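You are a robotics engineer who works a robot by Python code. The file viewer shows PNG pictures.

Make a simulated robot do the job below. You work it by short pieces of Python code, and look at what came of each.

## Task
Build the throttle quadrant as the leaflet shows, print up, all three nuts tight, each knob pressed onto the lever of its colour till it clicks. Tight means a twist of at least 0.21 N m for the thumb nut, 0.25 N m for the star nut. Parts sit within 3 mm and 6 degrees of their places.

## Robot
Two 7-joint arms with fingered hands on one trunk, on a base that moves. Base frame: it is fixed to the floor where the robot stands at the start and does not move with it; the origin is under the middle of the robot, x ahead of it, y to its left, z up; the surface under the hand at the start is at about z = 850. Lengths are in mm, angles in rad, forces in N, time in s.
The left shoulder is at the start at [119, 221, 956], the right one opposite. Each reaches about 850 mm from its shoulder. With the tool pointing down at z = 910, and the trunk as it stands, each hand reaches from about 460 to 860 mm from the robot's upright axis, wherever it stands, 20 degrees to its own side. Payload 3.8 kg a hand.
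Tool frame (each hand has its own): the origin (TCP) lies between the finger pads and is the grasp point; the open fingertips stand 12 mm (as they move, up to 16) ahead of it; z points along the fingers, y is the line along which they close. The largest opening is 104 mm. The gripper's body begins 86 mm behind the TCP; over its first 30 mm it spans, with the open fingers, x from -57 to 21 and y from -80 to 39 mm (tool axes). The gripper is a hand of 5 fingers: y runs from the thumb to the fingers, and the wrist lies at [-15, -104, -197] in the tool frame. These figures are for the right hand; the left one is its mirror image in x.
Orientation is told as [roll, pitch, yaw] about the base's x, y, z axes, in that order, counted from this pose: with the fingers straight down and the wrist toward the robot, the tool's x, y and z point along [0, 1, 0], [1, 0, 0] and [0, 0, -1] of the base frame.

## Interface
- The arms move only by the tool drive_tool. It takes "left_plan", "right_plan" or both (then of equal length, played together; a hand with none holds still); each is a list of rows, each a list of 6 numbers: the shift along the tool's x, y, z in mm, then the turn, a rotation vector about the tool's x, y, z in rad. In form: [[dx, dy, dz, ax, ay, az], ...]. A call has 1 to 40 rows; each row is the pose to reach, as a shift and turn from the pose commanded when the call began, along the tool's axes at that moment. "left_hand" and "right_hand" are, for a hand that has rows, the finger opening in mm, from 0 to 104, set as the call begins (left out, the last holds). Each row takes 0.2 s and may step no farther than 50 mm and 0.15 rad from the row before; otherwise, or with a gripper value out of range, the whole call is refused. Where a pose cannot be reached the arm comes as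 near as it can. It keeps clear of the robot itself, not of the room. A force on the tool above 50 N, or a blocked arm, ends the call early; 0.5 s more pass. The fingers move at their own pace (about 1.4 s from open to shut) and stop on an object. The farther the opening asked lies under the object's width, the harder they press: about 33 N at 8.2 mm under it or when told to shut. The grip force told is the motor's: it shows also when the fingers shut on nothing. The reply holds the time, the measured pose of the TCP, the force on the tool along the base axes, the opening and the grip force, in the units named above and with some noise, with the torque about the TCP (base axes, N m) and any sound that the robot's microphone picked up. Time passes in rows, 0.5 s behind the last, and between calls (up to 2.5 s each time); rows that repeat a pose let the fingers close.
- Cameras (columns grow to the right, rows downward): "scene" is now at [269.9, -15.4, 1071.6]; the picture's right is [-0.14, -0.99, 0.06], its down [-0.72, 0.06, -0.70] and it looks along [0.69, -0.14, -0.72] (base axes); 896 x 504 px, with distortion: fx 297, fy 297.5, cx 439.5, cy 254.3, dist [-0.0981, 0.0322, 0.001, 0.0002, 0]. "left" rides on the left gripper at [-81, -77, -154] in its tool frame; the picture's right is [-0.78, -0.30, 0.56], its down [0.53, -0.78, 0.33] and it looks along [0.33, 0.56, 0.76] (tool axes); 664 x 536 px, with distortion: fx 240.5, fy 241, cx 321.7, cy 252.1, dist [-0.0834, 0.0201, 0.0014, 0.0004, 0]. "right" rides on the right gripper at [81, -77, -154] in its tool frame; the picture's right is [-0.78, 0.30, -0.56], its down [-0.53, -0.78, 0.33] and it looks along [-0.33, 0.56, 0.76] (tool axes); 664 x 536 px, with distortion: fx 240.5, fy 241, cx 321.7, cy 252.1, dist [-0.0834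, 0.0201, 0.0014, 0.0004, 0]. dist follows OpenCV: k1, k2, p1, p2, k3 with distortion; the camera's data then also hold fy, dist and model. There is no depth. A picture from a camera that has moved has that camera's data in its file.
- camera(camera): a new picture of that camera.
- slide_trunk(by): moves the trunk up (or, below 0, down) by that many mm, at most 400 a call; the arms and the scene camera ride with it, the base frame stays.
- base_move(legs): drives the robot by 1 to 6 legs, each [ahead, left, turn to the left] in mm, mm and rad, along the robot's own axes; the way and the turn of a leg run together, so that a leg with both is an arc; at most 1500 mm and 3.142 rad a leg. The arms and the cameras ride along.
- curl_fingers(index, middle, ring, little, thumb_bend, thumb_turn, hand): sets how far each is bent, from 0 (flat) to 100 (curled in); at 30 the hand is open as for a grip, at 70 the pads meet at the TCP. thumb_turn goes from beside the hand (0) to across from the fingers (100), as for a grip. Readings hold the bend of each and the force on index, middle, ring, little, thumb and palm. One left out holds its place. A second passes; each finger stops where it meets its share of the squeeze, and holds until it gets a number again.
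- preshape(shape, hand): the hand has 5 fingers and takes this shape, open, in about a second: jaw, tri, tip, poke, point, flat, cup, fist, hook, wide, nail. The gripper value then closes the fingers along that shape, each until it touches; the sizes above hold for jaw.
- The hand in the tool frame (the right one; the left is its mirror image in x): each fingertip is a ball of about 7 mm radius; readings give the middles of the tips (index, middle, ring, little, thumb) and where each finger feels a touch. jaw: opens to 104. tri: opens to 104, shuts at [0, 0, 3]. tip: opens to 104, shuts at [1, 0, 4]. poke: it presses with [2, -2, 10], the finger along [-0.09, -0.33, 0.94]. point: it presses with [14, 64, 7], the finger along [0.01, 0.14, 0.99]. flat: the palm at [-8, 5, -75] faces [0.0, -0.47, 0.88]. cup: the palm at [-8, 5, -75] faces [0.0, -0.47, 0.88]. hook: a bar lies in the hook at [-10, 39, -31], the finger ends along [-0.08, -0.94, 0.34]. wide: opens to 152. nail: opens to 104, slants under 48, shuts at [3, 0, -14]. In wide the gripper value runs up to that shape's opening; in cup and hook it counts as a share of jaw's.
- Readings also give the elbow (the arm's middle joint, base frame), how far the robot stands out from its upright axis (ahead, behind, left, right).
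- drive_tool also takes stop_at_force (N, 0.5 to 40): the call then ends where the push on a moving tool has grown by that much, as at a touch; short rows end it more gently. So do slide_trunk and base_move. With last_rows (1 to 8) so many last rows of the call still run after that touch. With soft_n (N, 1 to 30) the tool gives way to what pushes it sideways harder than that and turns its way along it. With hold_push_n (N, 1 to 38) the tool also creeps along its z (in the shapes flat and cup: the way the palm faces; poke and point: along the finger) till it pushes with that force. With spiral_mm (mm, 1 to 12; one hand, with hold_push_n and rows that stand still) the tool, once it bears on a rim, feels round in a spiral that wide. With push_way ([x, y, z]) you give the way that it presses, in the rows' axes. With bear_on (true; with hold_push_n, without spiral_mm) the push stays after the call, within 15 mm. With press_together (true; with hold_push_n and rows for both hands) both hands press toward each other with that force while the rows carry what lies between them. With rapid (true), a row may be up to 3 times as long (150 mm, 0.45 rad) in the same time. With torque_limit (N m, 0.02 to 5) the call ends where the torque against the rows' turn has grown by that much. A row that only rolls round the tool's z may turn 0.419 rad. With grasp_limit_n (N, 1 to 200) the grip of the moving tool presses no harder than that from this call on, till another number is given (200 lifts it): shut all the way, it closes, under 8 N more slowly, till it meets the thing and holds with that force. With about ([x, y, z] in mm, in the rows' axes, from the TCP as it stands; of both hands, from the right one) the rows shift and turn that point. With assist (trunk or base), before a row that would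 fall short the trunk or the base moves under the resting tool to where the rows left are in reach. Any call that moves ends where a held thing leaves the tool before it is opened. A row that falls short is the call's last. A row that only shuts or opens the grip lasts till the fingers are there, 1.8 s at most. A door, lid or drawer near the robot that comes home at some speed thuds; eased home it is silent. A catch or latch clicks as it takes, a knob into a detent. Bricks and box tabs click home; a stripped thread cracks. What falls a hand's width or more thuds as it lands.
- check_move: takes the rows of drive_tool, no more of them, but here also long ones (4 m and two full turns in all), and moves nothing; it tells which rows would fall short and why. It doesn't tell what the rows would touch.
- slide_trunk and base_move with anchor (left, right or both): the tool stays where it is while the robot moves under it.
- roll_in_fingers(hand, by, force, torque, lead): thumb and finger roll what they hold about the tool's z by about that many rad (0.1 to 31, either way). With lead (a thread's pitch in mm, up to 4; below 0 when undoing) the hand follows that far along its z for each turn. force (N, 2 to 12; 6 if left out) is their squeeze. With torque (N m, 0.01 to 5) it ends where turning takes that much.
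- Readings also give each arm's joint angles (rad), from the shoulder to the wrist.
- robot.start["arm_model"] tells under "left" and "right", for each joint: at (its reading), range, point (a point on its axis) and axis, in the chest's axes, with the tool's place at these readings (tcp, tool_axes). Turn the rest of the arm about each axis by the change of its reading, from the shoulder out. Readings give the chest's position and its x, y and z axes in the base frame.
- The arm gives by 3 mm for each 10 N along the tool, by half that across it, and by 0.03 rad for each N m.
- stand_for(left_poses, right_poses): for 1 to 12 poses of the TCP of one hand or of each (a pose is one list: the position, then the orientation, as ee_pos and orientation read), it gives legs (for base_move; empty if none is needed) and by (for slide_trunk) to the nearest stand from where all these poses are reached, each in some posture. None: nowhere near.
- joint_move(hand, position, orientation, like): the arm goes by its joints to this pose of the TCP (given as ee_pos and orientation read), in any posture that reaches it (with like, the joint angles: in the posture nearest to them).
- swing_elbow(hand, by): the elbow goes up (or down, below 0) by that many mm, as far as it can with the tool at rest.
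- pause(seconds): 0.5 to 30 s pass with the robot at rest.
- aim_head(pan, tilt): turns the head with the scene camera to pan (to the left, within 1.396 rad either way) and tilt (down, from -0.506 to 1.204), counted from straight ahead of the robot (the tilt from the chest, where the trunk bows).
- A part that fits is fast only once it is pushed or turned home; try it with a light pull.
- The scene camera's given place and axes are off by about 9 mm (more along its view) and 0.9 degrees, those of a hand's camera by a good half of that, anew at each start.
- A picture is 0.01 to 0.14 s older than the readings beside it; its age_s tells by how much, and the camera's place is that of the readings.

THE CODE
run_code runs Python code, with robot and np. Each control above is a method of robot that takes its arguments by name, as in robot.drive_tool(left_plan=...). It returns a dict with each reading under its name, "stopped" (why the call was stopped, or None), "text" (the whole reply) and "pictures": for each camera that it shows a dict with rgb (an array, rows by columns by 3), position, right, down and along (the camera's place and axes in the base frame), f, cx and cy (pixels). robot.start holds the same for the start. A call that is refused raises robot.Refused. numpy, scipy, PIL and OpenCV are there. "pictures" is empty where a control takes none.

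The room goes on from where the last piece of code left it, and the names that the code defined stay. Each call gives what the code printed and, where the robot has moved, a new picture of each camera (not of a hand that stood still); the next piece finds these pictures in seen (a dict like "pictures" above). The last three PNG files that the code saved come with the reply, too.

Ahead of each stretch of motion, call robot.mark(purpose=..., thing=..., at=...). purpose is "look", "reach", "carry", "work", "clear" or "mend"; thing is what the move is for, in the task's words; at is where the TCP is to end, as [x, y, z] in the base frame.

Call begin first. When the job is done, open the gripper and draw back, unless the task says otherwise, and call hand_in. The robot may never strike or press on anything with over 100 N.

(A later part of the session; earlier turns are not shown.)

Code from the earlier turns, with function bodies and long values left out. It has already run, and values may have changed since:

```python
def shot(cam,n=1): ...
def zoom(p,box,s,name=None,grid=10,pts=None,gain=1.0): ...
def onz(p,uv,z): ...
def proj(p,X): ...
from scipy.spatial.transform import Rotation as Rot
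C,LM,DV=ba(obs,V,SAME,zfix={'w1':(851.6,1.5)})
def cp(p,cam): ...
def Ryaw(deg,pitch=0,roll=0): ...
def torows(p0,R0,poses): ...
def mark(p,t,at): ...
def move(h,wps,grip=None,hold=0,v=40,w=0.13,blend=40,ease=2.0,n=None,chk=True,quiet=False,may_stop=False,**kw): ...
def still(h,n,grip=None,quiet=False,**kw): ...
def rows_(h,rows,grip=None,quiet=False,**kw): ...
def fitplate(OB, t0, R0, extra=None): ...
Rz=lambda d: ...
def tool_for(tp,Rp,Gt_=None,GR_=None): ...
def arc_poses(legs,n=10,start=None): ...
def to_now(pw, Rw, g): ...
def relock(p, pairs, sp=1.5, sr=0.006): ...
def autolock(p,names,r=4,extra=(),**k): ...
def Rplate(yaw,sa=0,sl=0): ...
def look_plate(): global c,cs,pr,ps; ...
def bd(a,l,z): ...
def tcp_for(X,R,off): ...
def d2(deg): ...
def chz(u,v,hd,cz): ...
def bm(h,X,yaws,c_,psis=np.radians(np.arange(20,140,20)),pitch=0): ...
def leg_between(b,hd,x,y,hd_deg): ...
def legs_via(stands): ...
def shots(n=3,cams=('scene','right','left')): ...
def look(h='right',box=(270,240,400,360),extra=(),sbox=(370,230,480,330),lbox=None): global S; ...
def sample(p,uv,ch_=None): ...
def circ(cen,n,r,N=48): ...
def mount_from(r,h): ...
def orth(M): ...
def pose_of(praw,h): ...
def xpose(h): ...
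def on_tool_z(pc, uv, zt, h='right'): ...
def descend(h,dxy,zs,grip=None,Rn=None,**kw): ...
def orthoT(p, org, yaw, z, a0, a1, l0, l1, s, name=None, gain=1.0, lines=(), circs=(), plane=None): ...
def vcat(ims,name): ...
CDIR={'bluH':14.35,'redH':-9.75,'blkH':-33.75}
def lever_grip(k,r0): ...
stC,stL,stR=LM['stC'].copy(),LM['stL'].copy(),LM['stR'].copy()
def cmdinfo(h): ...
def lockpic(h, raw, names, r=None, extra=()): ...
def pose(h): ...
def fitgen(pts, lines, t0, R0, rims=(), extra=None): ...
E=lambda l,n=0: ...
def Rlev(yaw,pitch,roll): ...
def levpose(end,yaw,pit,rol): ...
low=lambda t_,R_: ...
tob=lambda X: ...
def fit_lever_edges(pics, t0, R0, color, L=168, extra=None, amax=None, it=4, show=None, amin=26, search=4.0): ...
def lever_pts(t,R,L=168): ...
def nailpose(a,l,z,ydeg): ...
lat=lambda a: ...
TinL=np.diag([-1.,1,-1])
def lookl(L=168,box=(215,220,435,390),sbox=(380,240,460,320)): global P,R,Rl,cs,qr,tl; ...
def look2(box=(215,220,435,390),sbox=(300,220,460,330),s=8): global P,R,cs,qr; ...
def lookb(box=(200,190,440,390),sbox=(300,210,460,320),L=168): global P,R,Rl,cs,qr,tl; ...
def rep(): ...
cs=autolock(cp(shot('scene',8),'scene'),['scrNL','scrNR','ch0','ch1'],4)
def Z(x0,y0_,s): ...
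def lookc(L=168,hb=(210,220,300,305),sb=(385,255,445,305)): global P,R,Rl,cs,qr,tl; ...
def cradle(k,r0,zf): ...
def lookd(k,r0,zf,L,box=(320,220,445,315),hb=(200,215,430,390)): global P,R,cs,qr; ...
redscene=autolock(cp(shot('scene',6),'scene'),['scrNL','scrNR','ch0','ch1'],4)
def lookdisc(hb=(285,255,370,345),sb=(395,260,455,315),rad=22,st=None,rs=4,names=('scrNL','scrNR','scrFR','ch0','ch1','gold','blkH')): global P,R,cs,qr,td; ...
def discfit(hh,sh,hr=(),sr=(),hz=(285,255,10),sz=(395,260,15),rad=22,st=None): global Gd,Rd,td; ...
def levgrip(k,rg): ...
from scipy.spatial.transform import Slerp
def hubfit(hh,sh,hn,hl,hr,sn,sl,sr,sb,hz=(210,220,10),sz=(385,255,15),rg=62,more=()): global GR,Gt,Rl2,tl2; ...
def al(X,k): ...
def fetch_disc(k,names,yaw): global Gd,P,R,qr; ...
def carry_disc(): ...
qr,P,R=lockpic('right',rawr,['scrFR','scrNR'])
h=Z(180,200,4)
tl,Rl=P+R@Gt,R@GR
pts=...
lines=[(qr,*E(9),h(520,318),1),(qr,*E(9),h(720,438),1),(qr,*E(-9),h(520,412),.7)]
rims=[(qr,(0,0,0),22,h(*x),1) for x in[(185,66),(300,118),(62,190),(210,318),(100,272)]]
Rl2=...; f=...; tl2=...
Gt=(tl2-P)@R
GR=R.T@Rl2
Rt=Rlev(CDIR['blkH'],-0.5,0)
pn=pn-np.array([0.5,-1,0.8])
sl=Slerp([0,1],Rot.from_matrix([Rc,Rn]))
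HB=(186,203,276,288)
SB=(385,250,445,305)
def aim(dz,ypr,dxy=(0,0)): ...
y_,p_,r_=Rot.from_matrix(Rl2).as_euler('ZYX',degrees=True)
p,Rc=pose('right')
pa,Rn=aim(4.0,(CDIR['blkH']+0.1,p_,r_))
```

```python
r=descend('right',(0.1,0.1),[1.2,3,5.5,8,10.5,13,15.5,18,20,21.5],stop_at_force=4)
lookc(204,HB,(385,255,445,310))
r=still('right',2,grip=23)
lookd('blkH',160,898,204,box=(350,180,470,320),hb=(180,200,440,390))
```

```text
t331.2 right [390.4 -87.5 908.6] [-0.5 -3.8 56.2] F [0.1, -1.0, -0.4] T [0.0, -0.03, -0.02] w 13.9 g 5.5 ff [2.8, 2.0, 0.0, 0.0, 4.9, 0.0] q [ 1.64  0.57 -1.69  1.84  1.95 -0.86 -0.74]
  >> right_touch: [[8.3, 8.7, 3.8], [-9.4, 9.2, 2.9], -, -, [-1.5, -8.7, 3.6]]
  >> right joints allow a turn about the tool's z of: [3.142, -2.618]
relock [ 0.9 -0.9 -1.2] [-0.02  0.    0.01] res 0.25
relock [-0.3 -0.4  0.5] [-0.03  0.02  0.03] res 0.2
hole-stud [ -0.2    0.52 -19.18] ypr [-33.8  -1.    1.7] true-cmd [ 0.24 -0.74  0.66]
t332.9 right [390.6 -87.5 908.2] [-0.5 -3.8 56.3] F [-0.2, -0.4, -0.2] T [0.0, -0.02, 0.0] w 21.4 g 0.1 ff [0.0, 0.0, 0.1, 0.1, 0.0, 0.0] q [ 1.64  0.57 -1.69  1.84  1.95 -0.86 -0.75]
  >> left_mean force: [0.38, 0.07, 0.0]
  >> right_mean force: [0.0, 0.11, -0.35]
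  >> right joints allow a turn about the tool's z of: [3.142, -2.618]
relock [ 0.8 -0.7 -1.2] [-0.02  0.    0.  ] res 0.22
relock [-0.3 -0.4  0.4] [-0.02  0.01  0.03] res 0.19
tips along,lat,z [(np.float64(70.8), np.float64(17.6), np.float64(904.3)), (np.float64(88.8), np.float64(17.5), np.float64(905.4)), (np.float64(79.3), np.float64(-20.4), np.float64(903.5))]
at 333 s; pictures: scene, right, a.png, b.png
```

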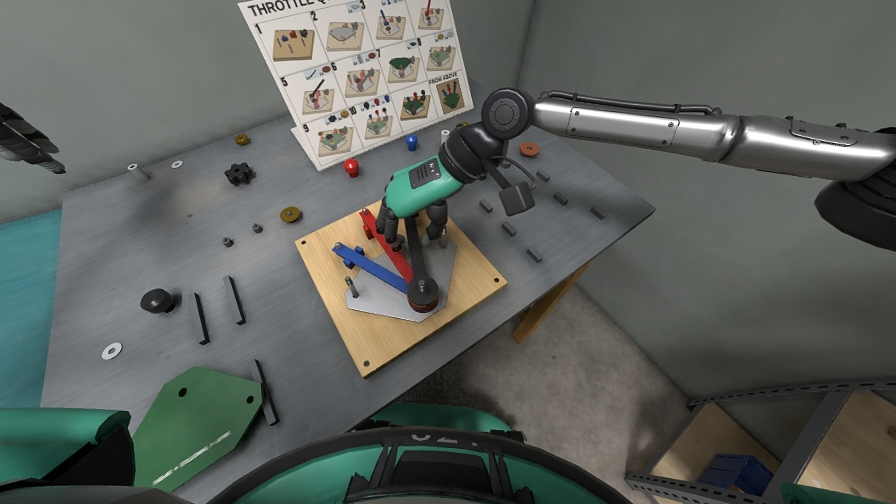

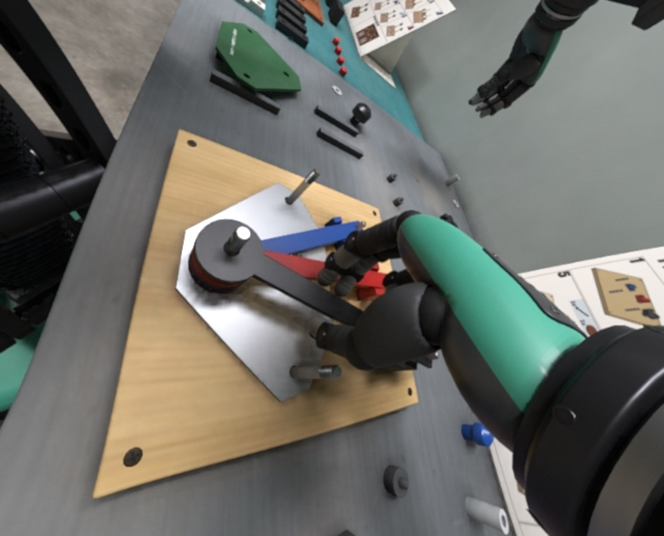

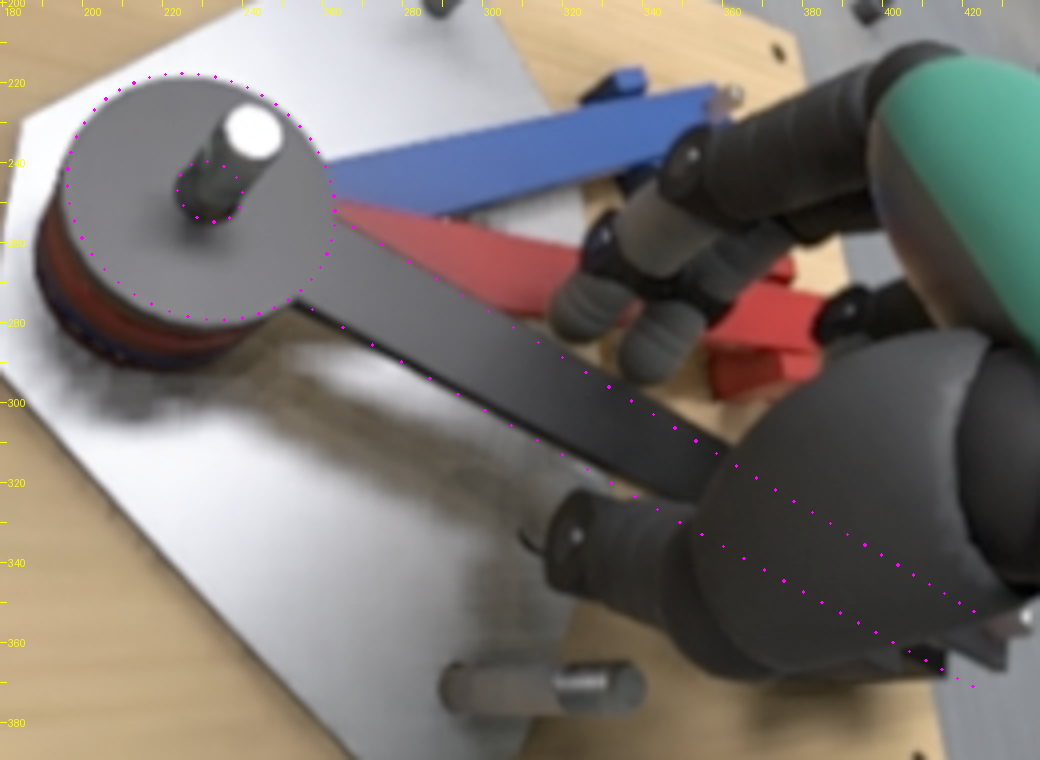

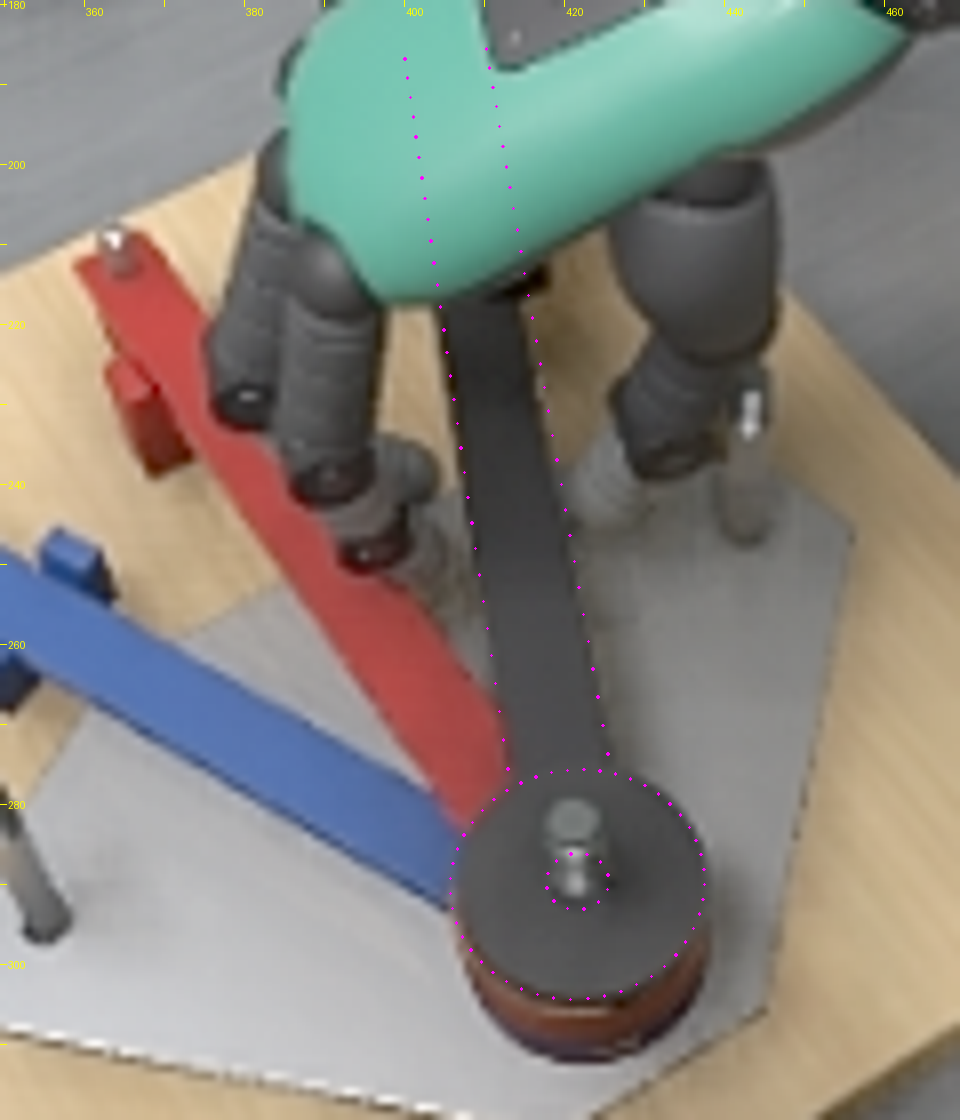

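```python
zoom(qr,(385,340,445,380),16,'c.png',gain=2.2,pts=proj(qr,cradle('blkH',160,897)))
zoom(cs,(395,200,430,245),22,'b.png',gain=2.6,pts=proj(cs,cradle('blkH',160,897)))
k='blkH'; h=Z(180,200,4)
for z in(908,910,912,914,916): print(al(onz(qr,h(1006,669),z).ravel(),k))
s_=Z(350,180,8)
for uv,r_ in[((438,305),150),((524,305),150),((487,650),50),((586,650),50)]:
    print(al(onz(cs,s_(*uv),903+r_*8/166).ravel(),k))
zoom(redscene,(392,182,426,224),22,'a.png',gain=2.8,pts=proj(redscene,cradle('blkH',160,897)))
```

```text
[209.9  -3.2 908. ]
[206.8  -4.3 910. ]
[203.7  -5.5 912. ]
[200.6  -6.6 914. ]
[197.5  -7.7 916. ]
[126.5   9.5 910.2]
[123.6  -7.4 910.2]
[ 47.8   9.6 905.4]
[ 44.8  -8.2 905.4]
at 333 s; pictures: c.png, b.png, a.png
```

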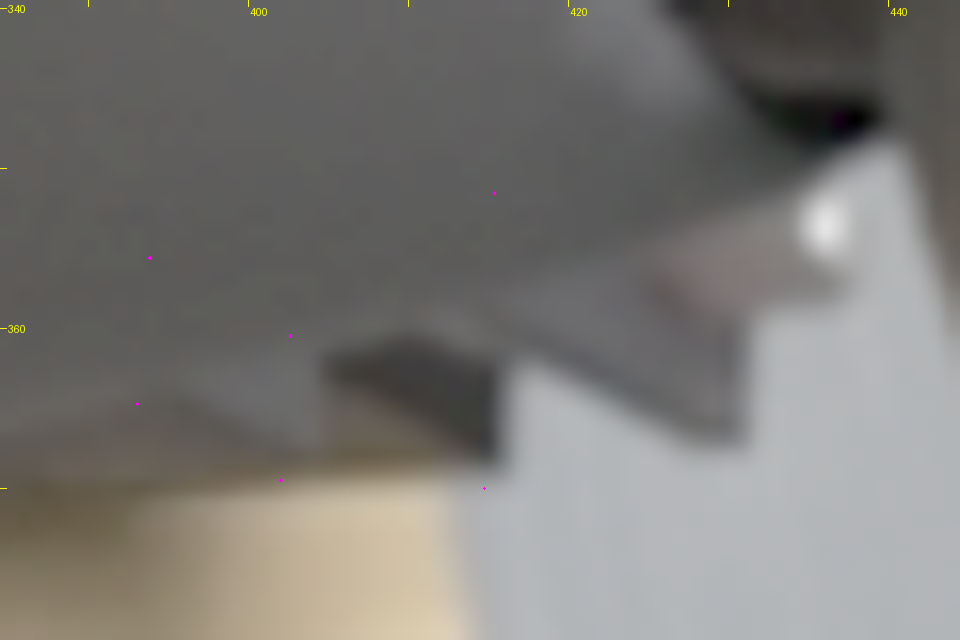

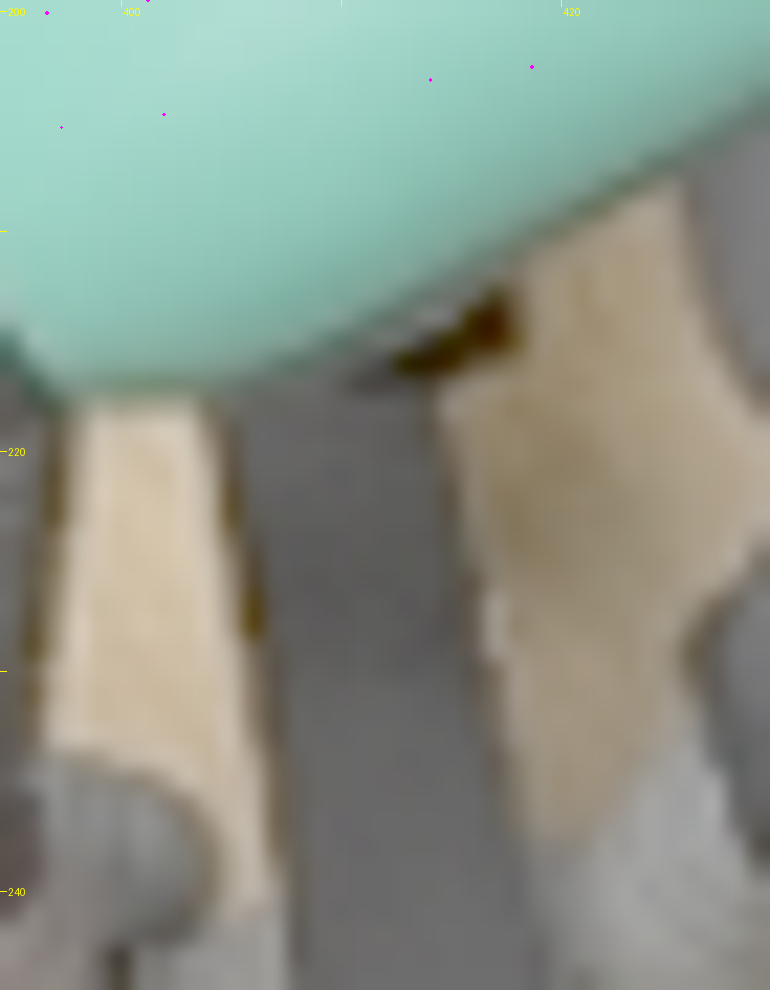

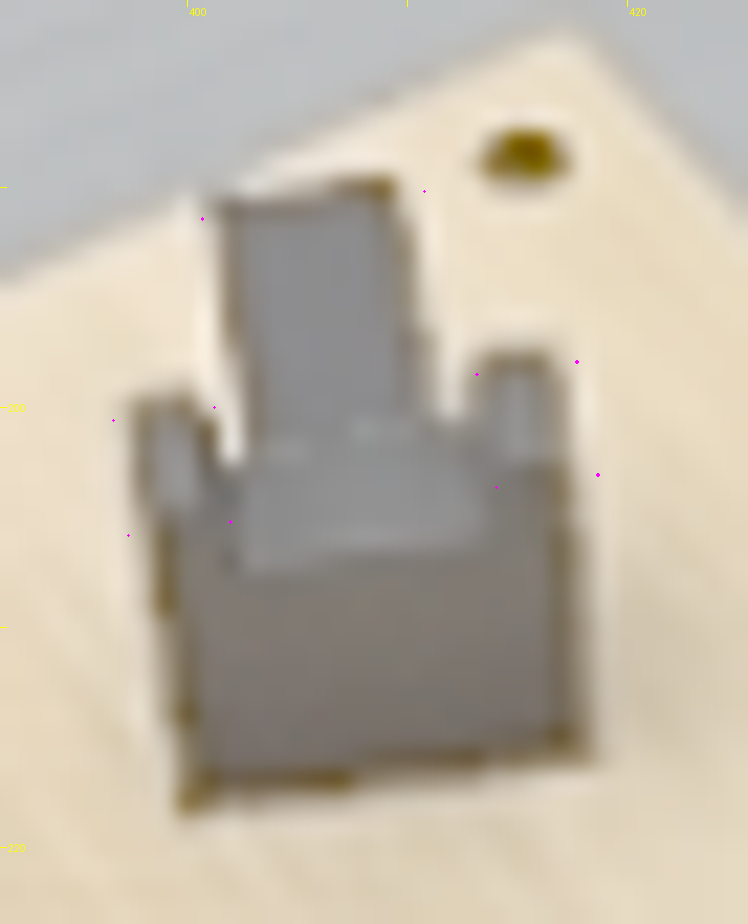

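```python
p,Rc=pose('right'); n_=-d2(CDIR['blkH']+90)
mark('work','black lever',p+4.6*n_)
r=rows_('right',torows(p,Rc,[(p+s*n_,Rc) for s in(1.5,2.6,3.2,3.7,4.2,4.6)]),stop_at_force=3)
lookd('blkH',160,898,204,box=(350,180,470,320),hb=(180,200,440,390))
```

```text
t334.6 right [387.1 -92.4 908.6] [-0.3 -4.1 56.3] F [0.3, -0.2, 0.2] T [-0.01, -0.01, 0.03] w 21.4 g 0.0 ff [0.1, 0.2, 0.0, 0.0, 0.1, 0.0] q [ 1.64  0.59 -1.68  1.84  1.95 -0.86 -0.76]
  >> right joints allow a turn about the tool's z of: [3.142, -2.618]
relock [-0.1 -0.9 -0.4] [-0.01  0.   -0.  ] res 0.22
relock [-0.3 -0.3  0.5] [-0.02  0.02  0.03] res 0.19
tips along,lat,z [(np.float64(70.4), np.float64(12.6), np.float64(904.4)), (np.float64(88.2), np.float64(12.6), np.float64(905.8)), (np.float64(79.4), np.float64(-25.4), np.float64(903.9))]
at 335 s; pictures: scene, right, a.png, b.png
```

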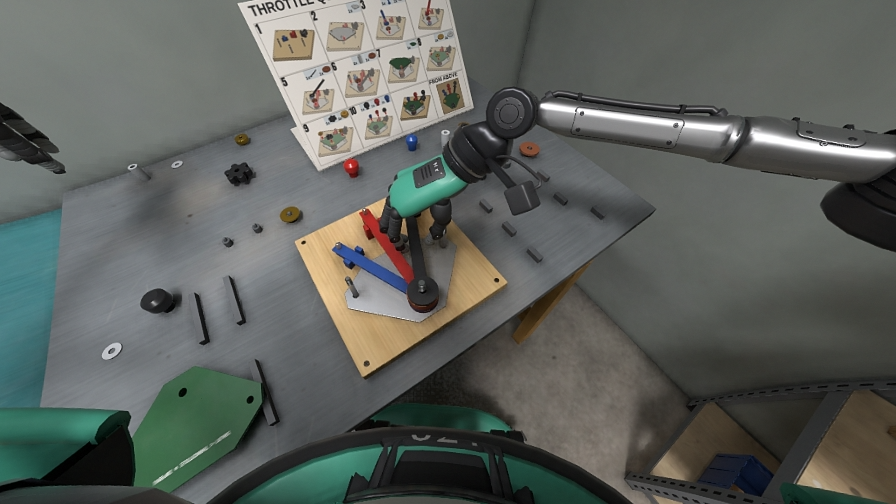

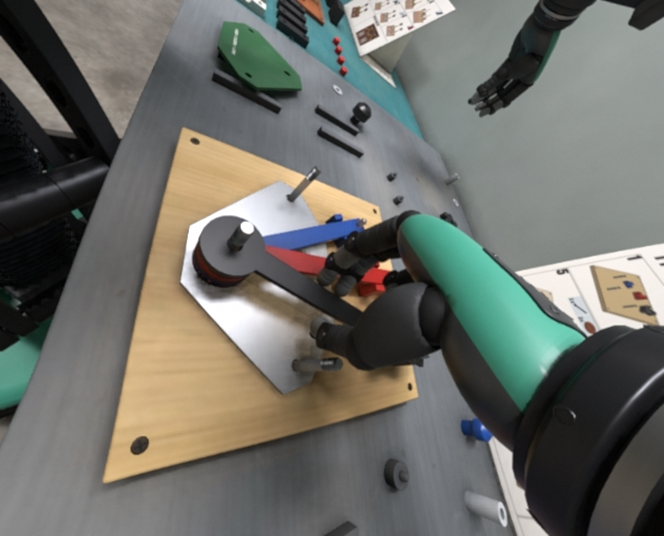

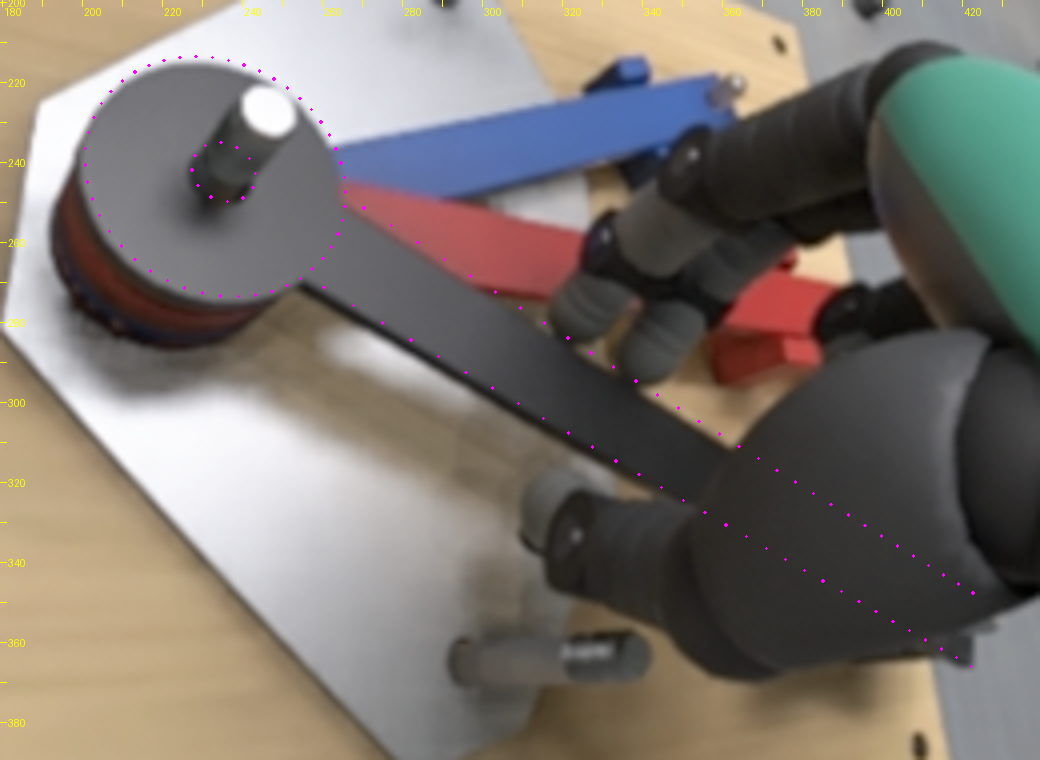

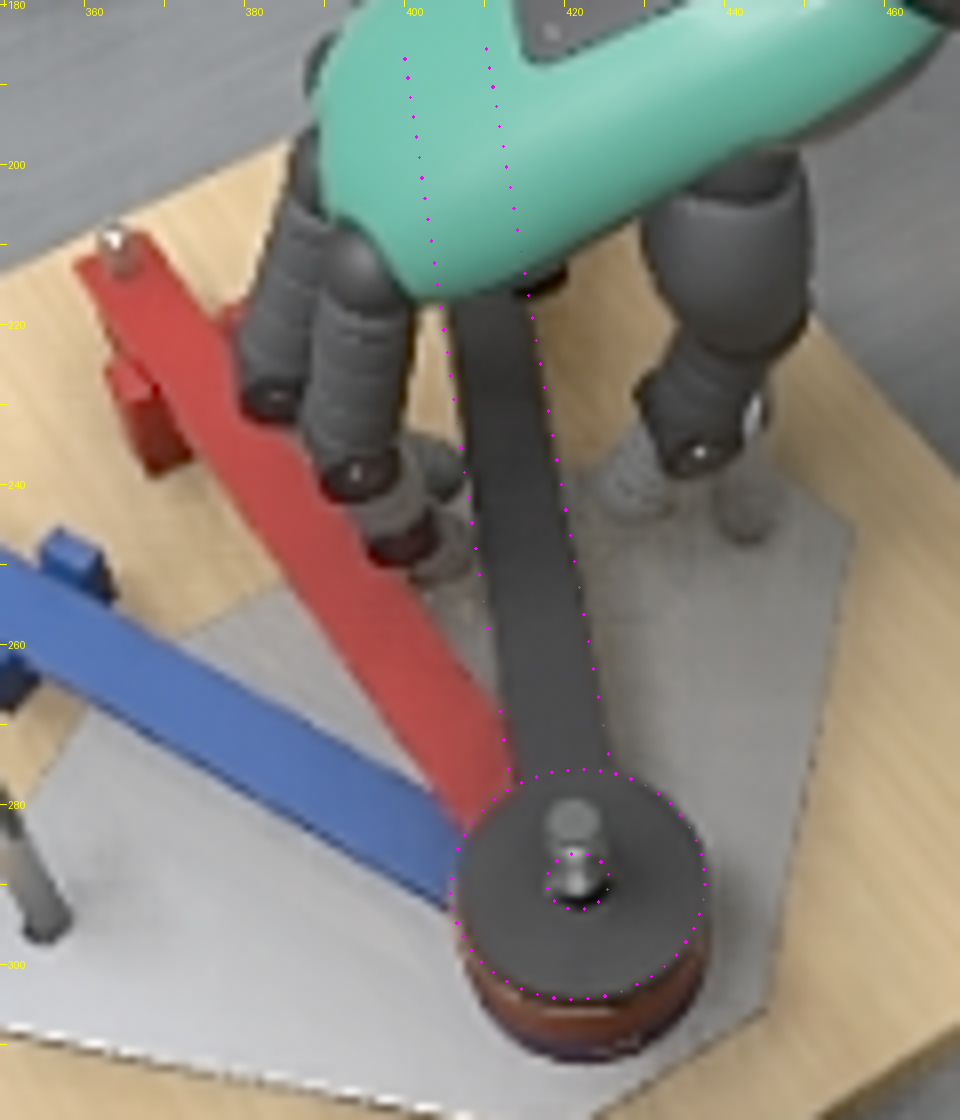

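```python
p,Rc=pose('right')
mark('clear','black lever',p+[0,-8,46])
r=move('right',[(p-1.5*n_+[0,0,25],Rc),(p+[0,-8,46],Ryaw(52))],v=22,blend=12,quiet=True)
fetch_disc('d4',['scrNR','scrFR'],-20)
```

```text
t339.2 right [ 431.6 -455.5  881. ] [  0.1   0.  -19.8] F [-0.5, -0.4, 0.1] T [-0.01, -0.01, 0.01] w 57.5 g 0.1 ff [0.0, 0.1, 0.1, 0.0, 0.0, 0.0] q [ 1.7   0.55 -1.85  1.08  1.7  -0.68  0.02]
  >> right joints allow a turn about the tool's z of: [1.745, -0.524]
Traceback (most recent call last):
  File "code206", line 6, in fetch_disc
    rawr=shot('right',4); qr,P,R=lockpic('right',rawr,names+[k])
                                 ~~~~~~~^^^^^^^^^^^^^^^^^^^^^^^^
  File "code112", line 24, in lockpic
    q=relock(pc,pairs,sp=1.1,sr=0.0008); P,R=pose_of(raw,h)
  File "code79", line 9, in relock
    s=least_squares(lambda x:np.r_[((proj(mk(x),X)-U)/0.4).ravel(),x[:3]/sp,x[3:]/sr],np.zeros(6))
  File "code79", line 9, in <lambda>
    s=least_squares(lambda x:np.r_[((proj(mk(x),X)-U)/0.4).ravel(),x[:3]/sp,x[3:]/sr],np.zeros(6))
                                     ~~~~~~~~~~~~~^~
ValueError: operands could not be broadcast together with shapes (0,2) (0,)
at 339 s; pictures: scene, right
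```

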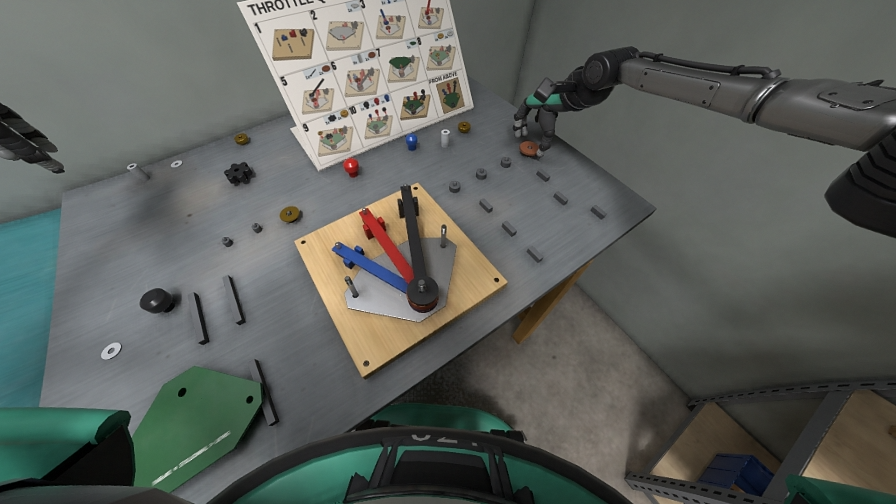

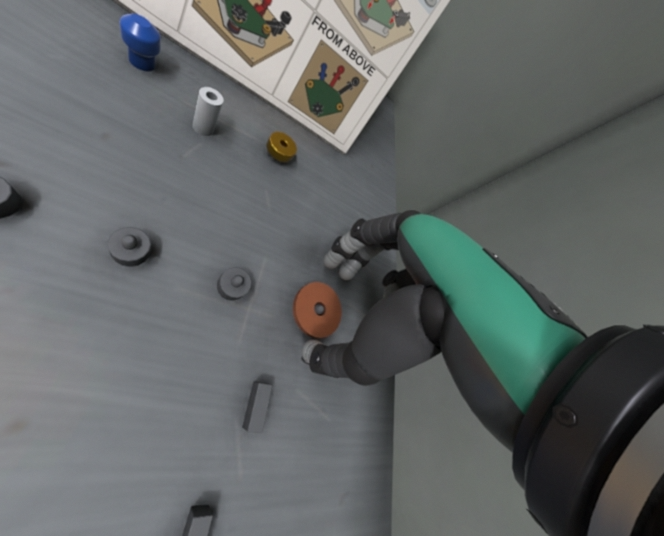

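```python
rawr=shot('right',4); pc=cp(rawr,'right'); n=np.array([0,0,1.])
zoom(pc,(280,270,360,350),10,'a.png',pts=proj(pc,np.r_[circ(LM['d4'],n,22),circ(LM['d4'],n,5.5,12)]))
zoom(pc,(110,5,310,175),5,'b.png',pts=proj(pc,np.r_[circ(LM['sp1'],n,8,16),circ(LM['tn1'],n,13,16)]))
view_d4=pc; print(list(LM))
```

```text
['scrFL', 'scrFR', 'scrNL', 'scrNR', 'w1', 'w2', 'sp2', 'sp1', 'tn2', 'tn1', 'star', 'gh0', 'gh1', 'gh2', 'ch0', 'ch1', 'ch2', 'stC', 'stL', 'stR', 'redH', 'bluH', 'blkH', 'd1', 'd2', 'd3', 'd4', 'gold', 'leafTL', 'leafBL', 'leafBR', 'redK', 'bluK', 'blkK']
at 339 s; pictures: a.png, b.png
```

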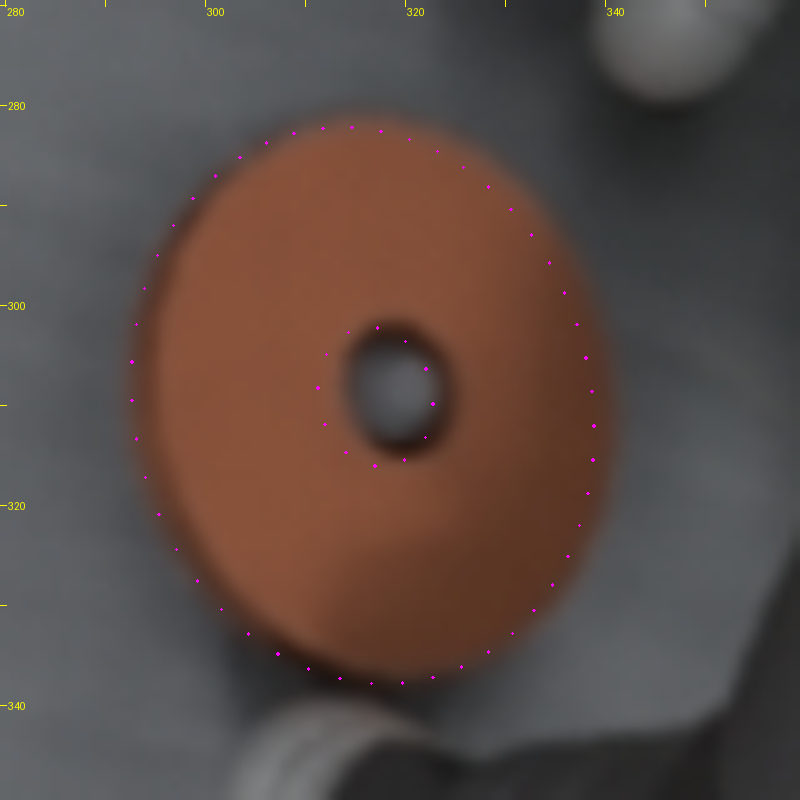

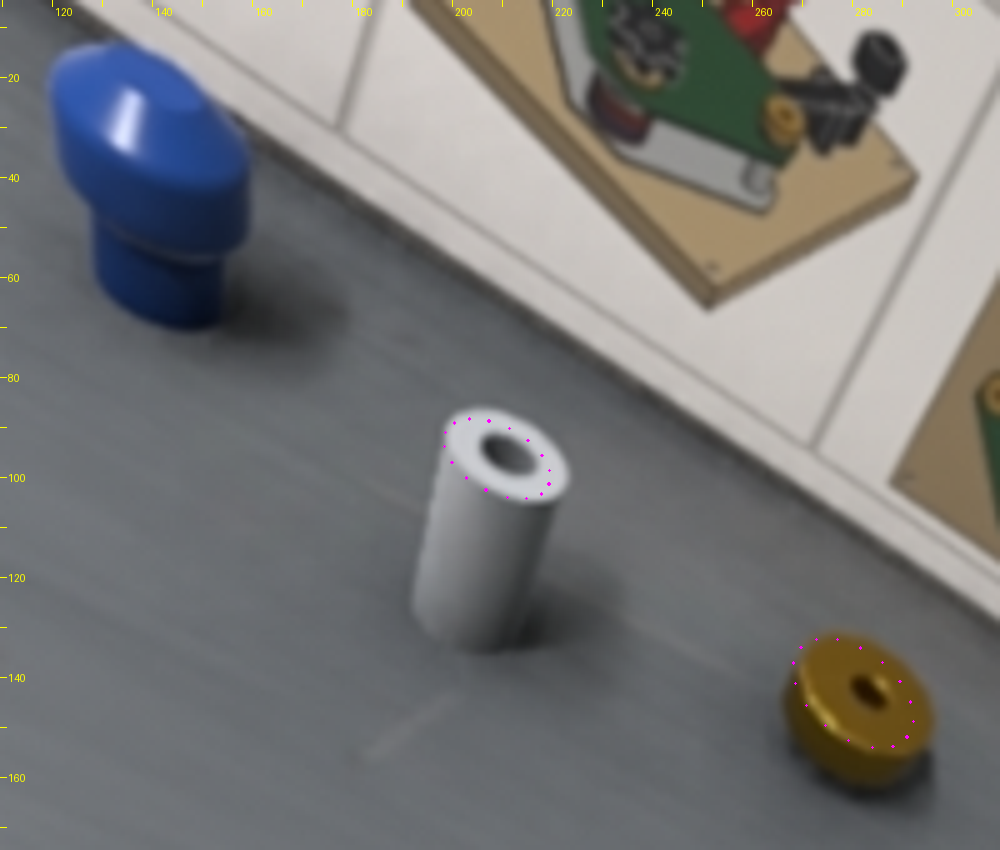

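```python
ex=[(LM['d4'],Z(280,270,10)(400,390)),(LM['sp1'],Z(110,5,5)(508,455)),(LM['tn1'],Z(110,5,5)(869,691))]
qr,P,R=lockpic('right',rawr,[],extra=ex); view_d4=qr
k='d4'; Rg=Ryaw(-20); pg=tcp_for(LM[k],Rg,[0,1.0,1.7]); p,Rc=pose('right'); off=P-p; print(off,(LM[k]-P)@R)
h=Z(110,5,5); print('sp d',np.linalg.norm(onz(qr,h(447,425),883.7)-onz(qr,h(568,485),883.7)),'hole',np.linalg.norm(onz(qr,h(481,442),883.7)-onz(qr,h(536,468),883.7)),'tn',np.linalg.norm(onz(qr,h(803,650),866)-onz(qr,h(932,733),866)))
assert np.abs(off).max()<4
r=move('right',[(pg-off,Rg)],grip=51,v=8,quiet=True)
r=still('right',5,grip=0,grasp_limit_n=7)
print(cmdinfo('right')[2][[0,1,4]])
```

```text
relock [-0.3  1.4 -1.3] [0.01 0.01 0.01] res 0.85
[ 1.38  2.1  -0.03] [-2.5   0.15 14.82]
sp d 18.647526884896532 hole 8.423432794361487 tn 29.122433089958832
t342.1 right [ 430.  -456.8  868.2] [  0.1   0.  -19.8] F [0.5, -0.2, -0.1] T [0.0, -0.02, 0.04] w 36.4 g 6.4 ff [2.2, 2.4, 0.0, 0.1, 4.5, 0.0] q [ 1.68  0.55 -1.85  1.06  1.7  -0.67  0.01]
  >> left_mean force: [-0.01, -0.08, -0.17]
  >> right_mean force: [0.0, 0.07, 0.28]
  >> right_touch: [[6.2, 20.8, 3.8], [-8.4, 18.4, 4.2], -, -, [-1.4, -21.7, 3.5]]
  >> right joints allow a turn about the tool's z of: [1.745, -0.524]
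[[  9.01  25.96   4.19]
 [ -9.04  25.     4.19]
 [  0.06 -26.79   3.19]]
at 342 s; pictures: scene, right
```

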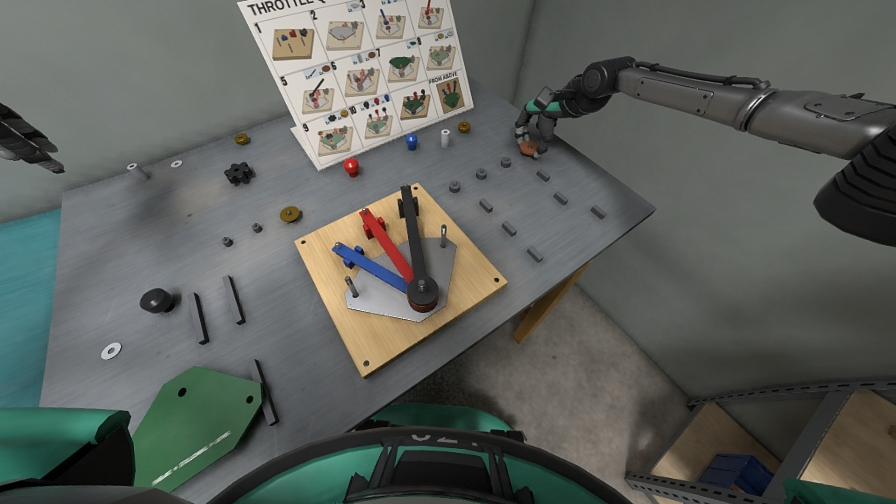

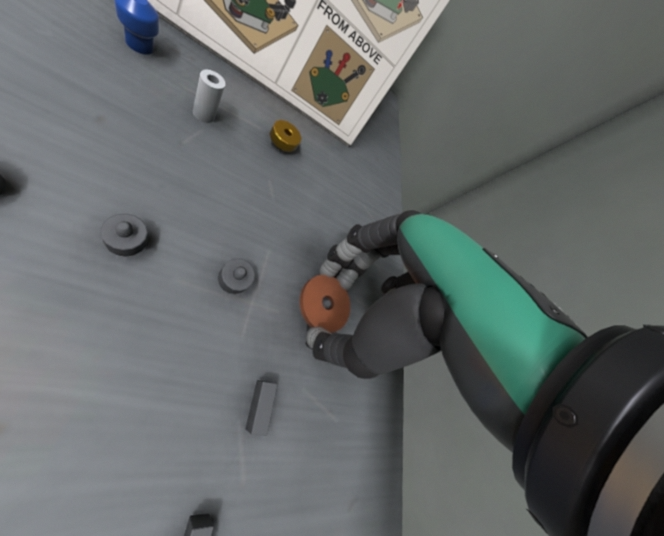

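```python
Gd=np.array([-0.3,1.8,1.9]); carry_disc()
```

```text
t345.4 right [323.7 -44.2 934.4] [ 0.1 -0.2 45.1] F [-0.1, -0.3, -0.7] T [0.02, -0.04, 0.04] w 35.6 g 6.7 ff [2.1, 3.6, 0.0, 0.0, 5.6, 0.0] q [ 1.83  0.7  -1.8   2.24  1.66 -0.75 -0.15]
  >> right_touch: [[5.5, 21.1, 4.0], [-7.4, 18.6, 3.9], -, -, [-2.8, -21.5, 3.4]]
  >> right joints allow a turn about the tool's z of: [2.618, -3.142]
relock [-1.1 -0.9 -1. ] [-0.03  0.02  0.03] res 0.35
relock [-0.3 -0.6  0.2] [-0.01 -0.01  0.04] res 0.24
hole-stud [-0.34 -0.56  6.94] true-cmd [-0.78 -1.03 -0.16]
at 345 s; pictures: scene, right, a.png, b.png
```

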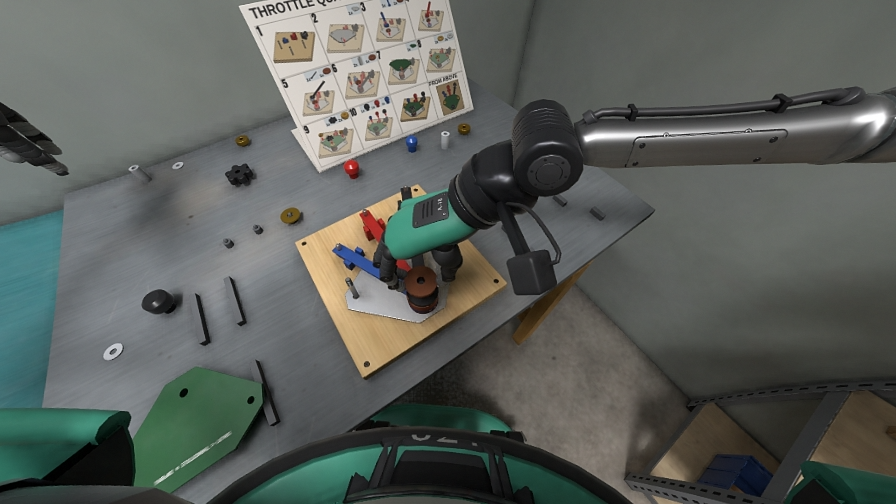

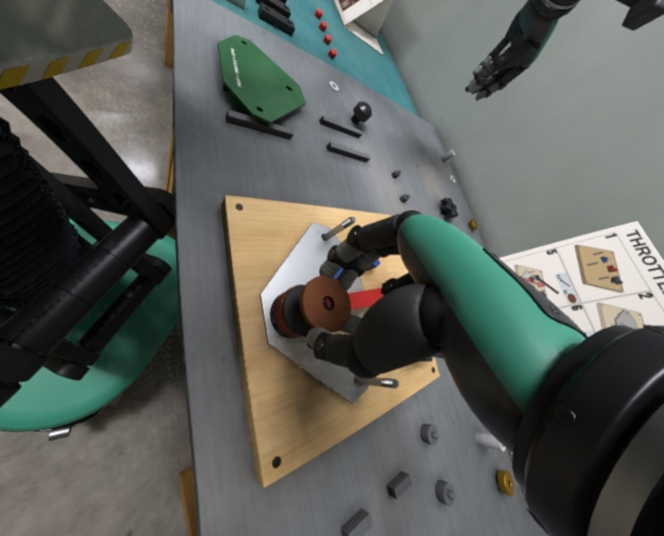

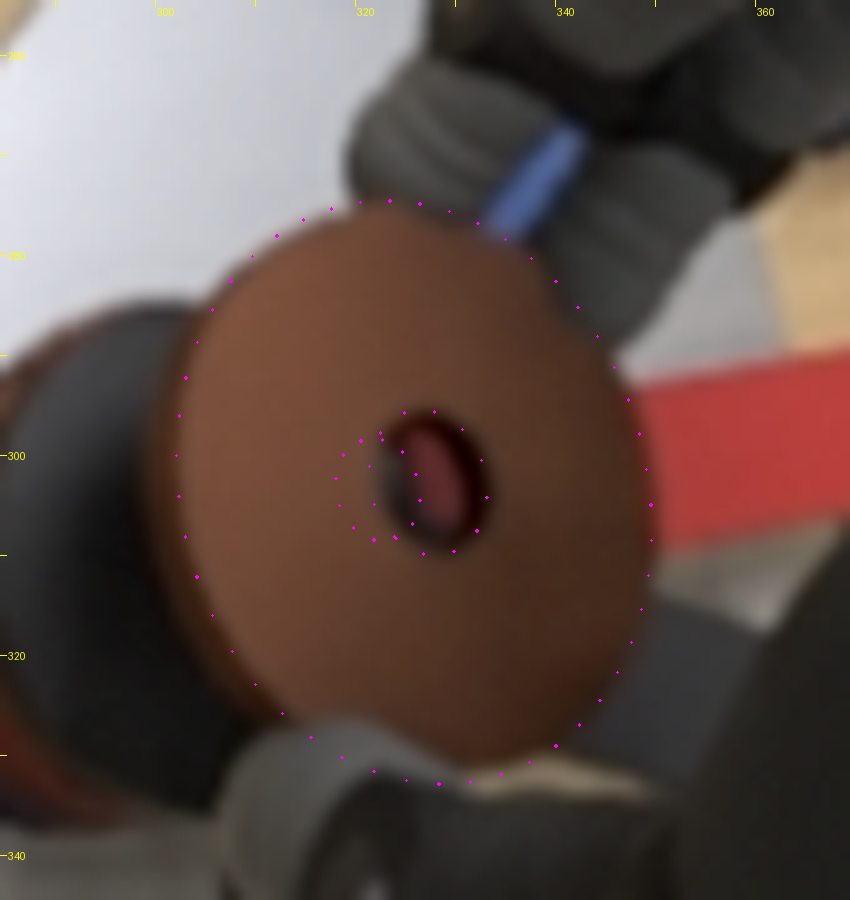

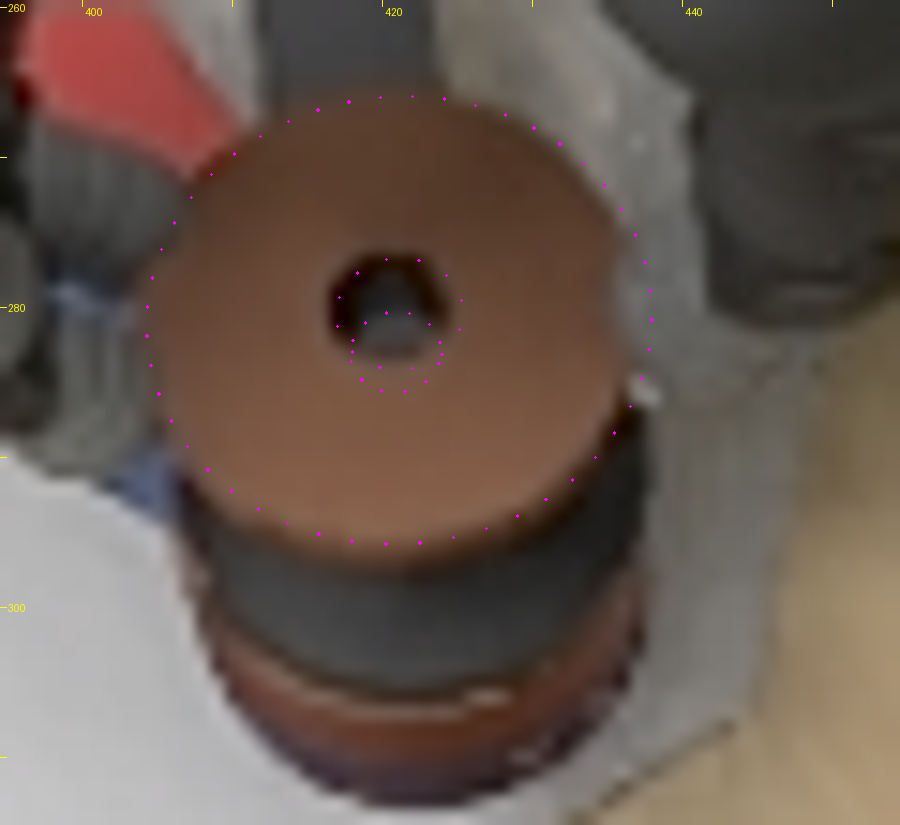

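```python
discfit((435.5,484.5),(389,307.5),[(180,450),(658,520),(520,765),(260,255),(245,655)],[(390,92),(390,540),(550,135),(245,505),(555,475),(250,135)])
p,Rc=pose('right'); e=stC-td+np.array([-0.25,0.1,0]); H=td[2]-stC[2]-4
seq=[(p+[e[0]*k,e[1]*k,-z],Rc) for k,z in[(.6,H*.25),(1,H*.55),(1,H-.6),(1,H+.4),(1,H+1.5),(1,H+3),(1,H+5),(1,H+7)]]
r=rows_('right',torows(p,Rc,seq),stop_at_force=2.5)
lookdisc()
```

```text
hole-stud [ 1.43 -0.86  5.14] normal [-0.    0.04  1.  ] Gd [-1.76  2.82  3.71] res [-0.3 -0.2  0.1  0.1  0.3  0.2 -0.2  0.1  0.  -0.3 -0.   0.   0.1 -0.2 -0.2 -0.2  0.  -0. ]
t347.5 right [322.  -43.7 930.8] [ 0.1 -0.2 45.1] F [0.8, -1.6, -0.5] T [-0.01, 0.01, 0.02] w 36.0 g 6.9 ff [1.9, 3.1, 0.1, 0.0, 5.7, 0.0] q [ 1.83  0.7  -1.8   2.24  1.64 -0.75 -0.14]
  >> right_touch: [[6.6, 21.1, 3.4], [-7.7, 19.0, 3.4], -, -, [-0.8, -20.5, 3.4]]
  >> right joints allow a turn about the tool's z of: [2.618, -3.142]
  >> stopped in row 8 (right hand): the force on the tool changed by as much as was asked; the commanded pose now lies on the row's line, as far along as the tool got
relock [-0.9  0.3 -1.1] [0.   0.02 0.02] res 0.3
relock [-0.3 -0.6  0.2] [-0.01 -0.    0.03] res 0.25
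hole-stud [0.75 0.46 1.82] true-cmd [ 0.2  -0.75 -0.23]
at 347 s; pictures: scene, right, a.png, b.png
```

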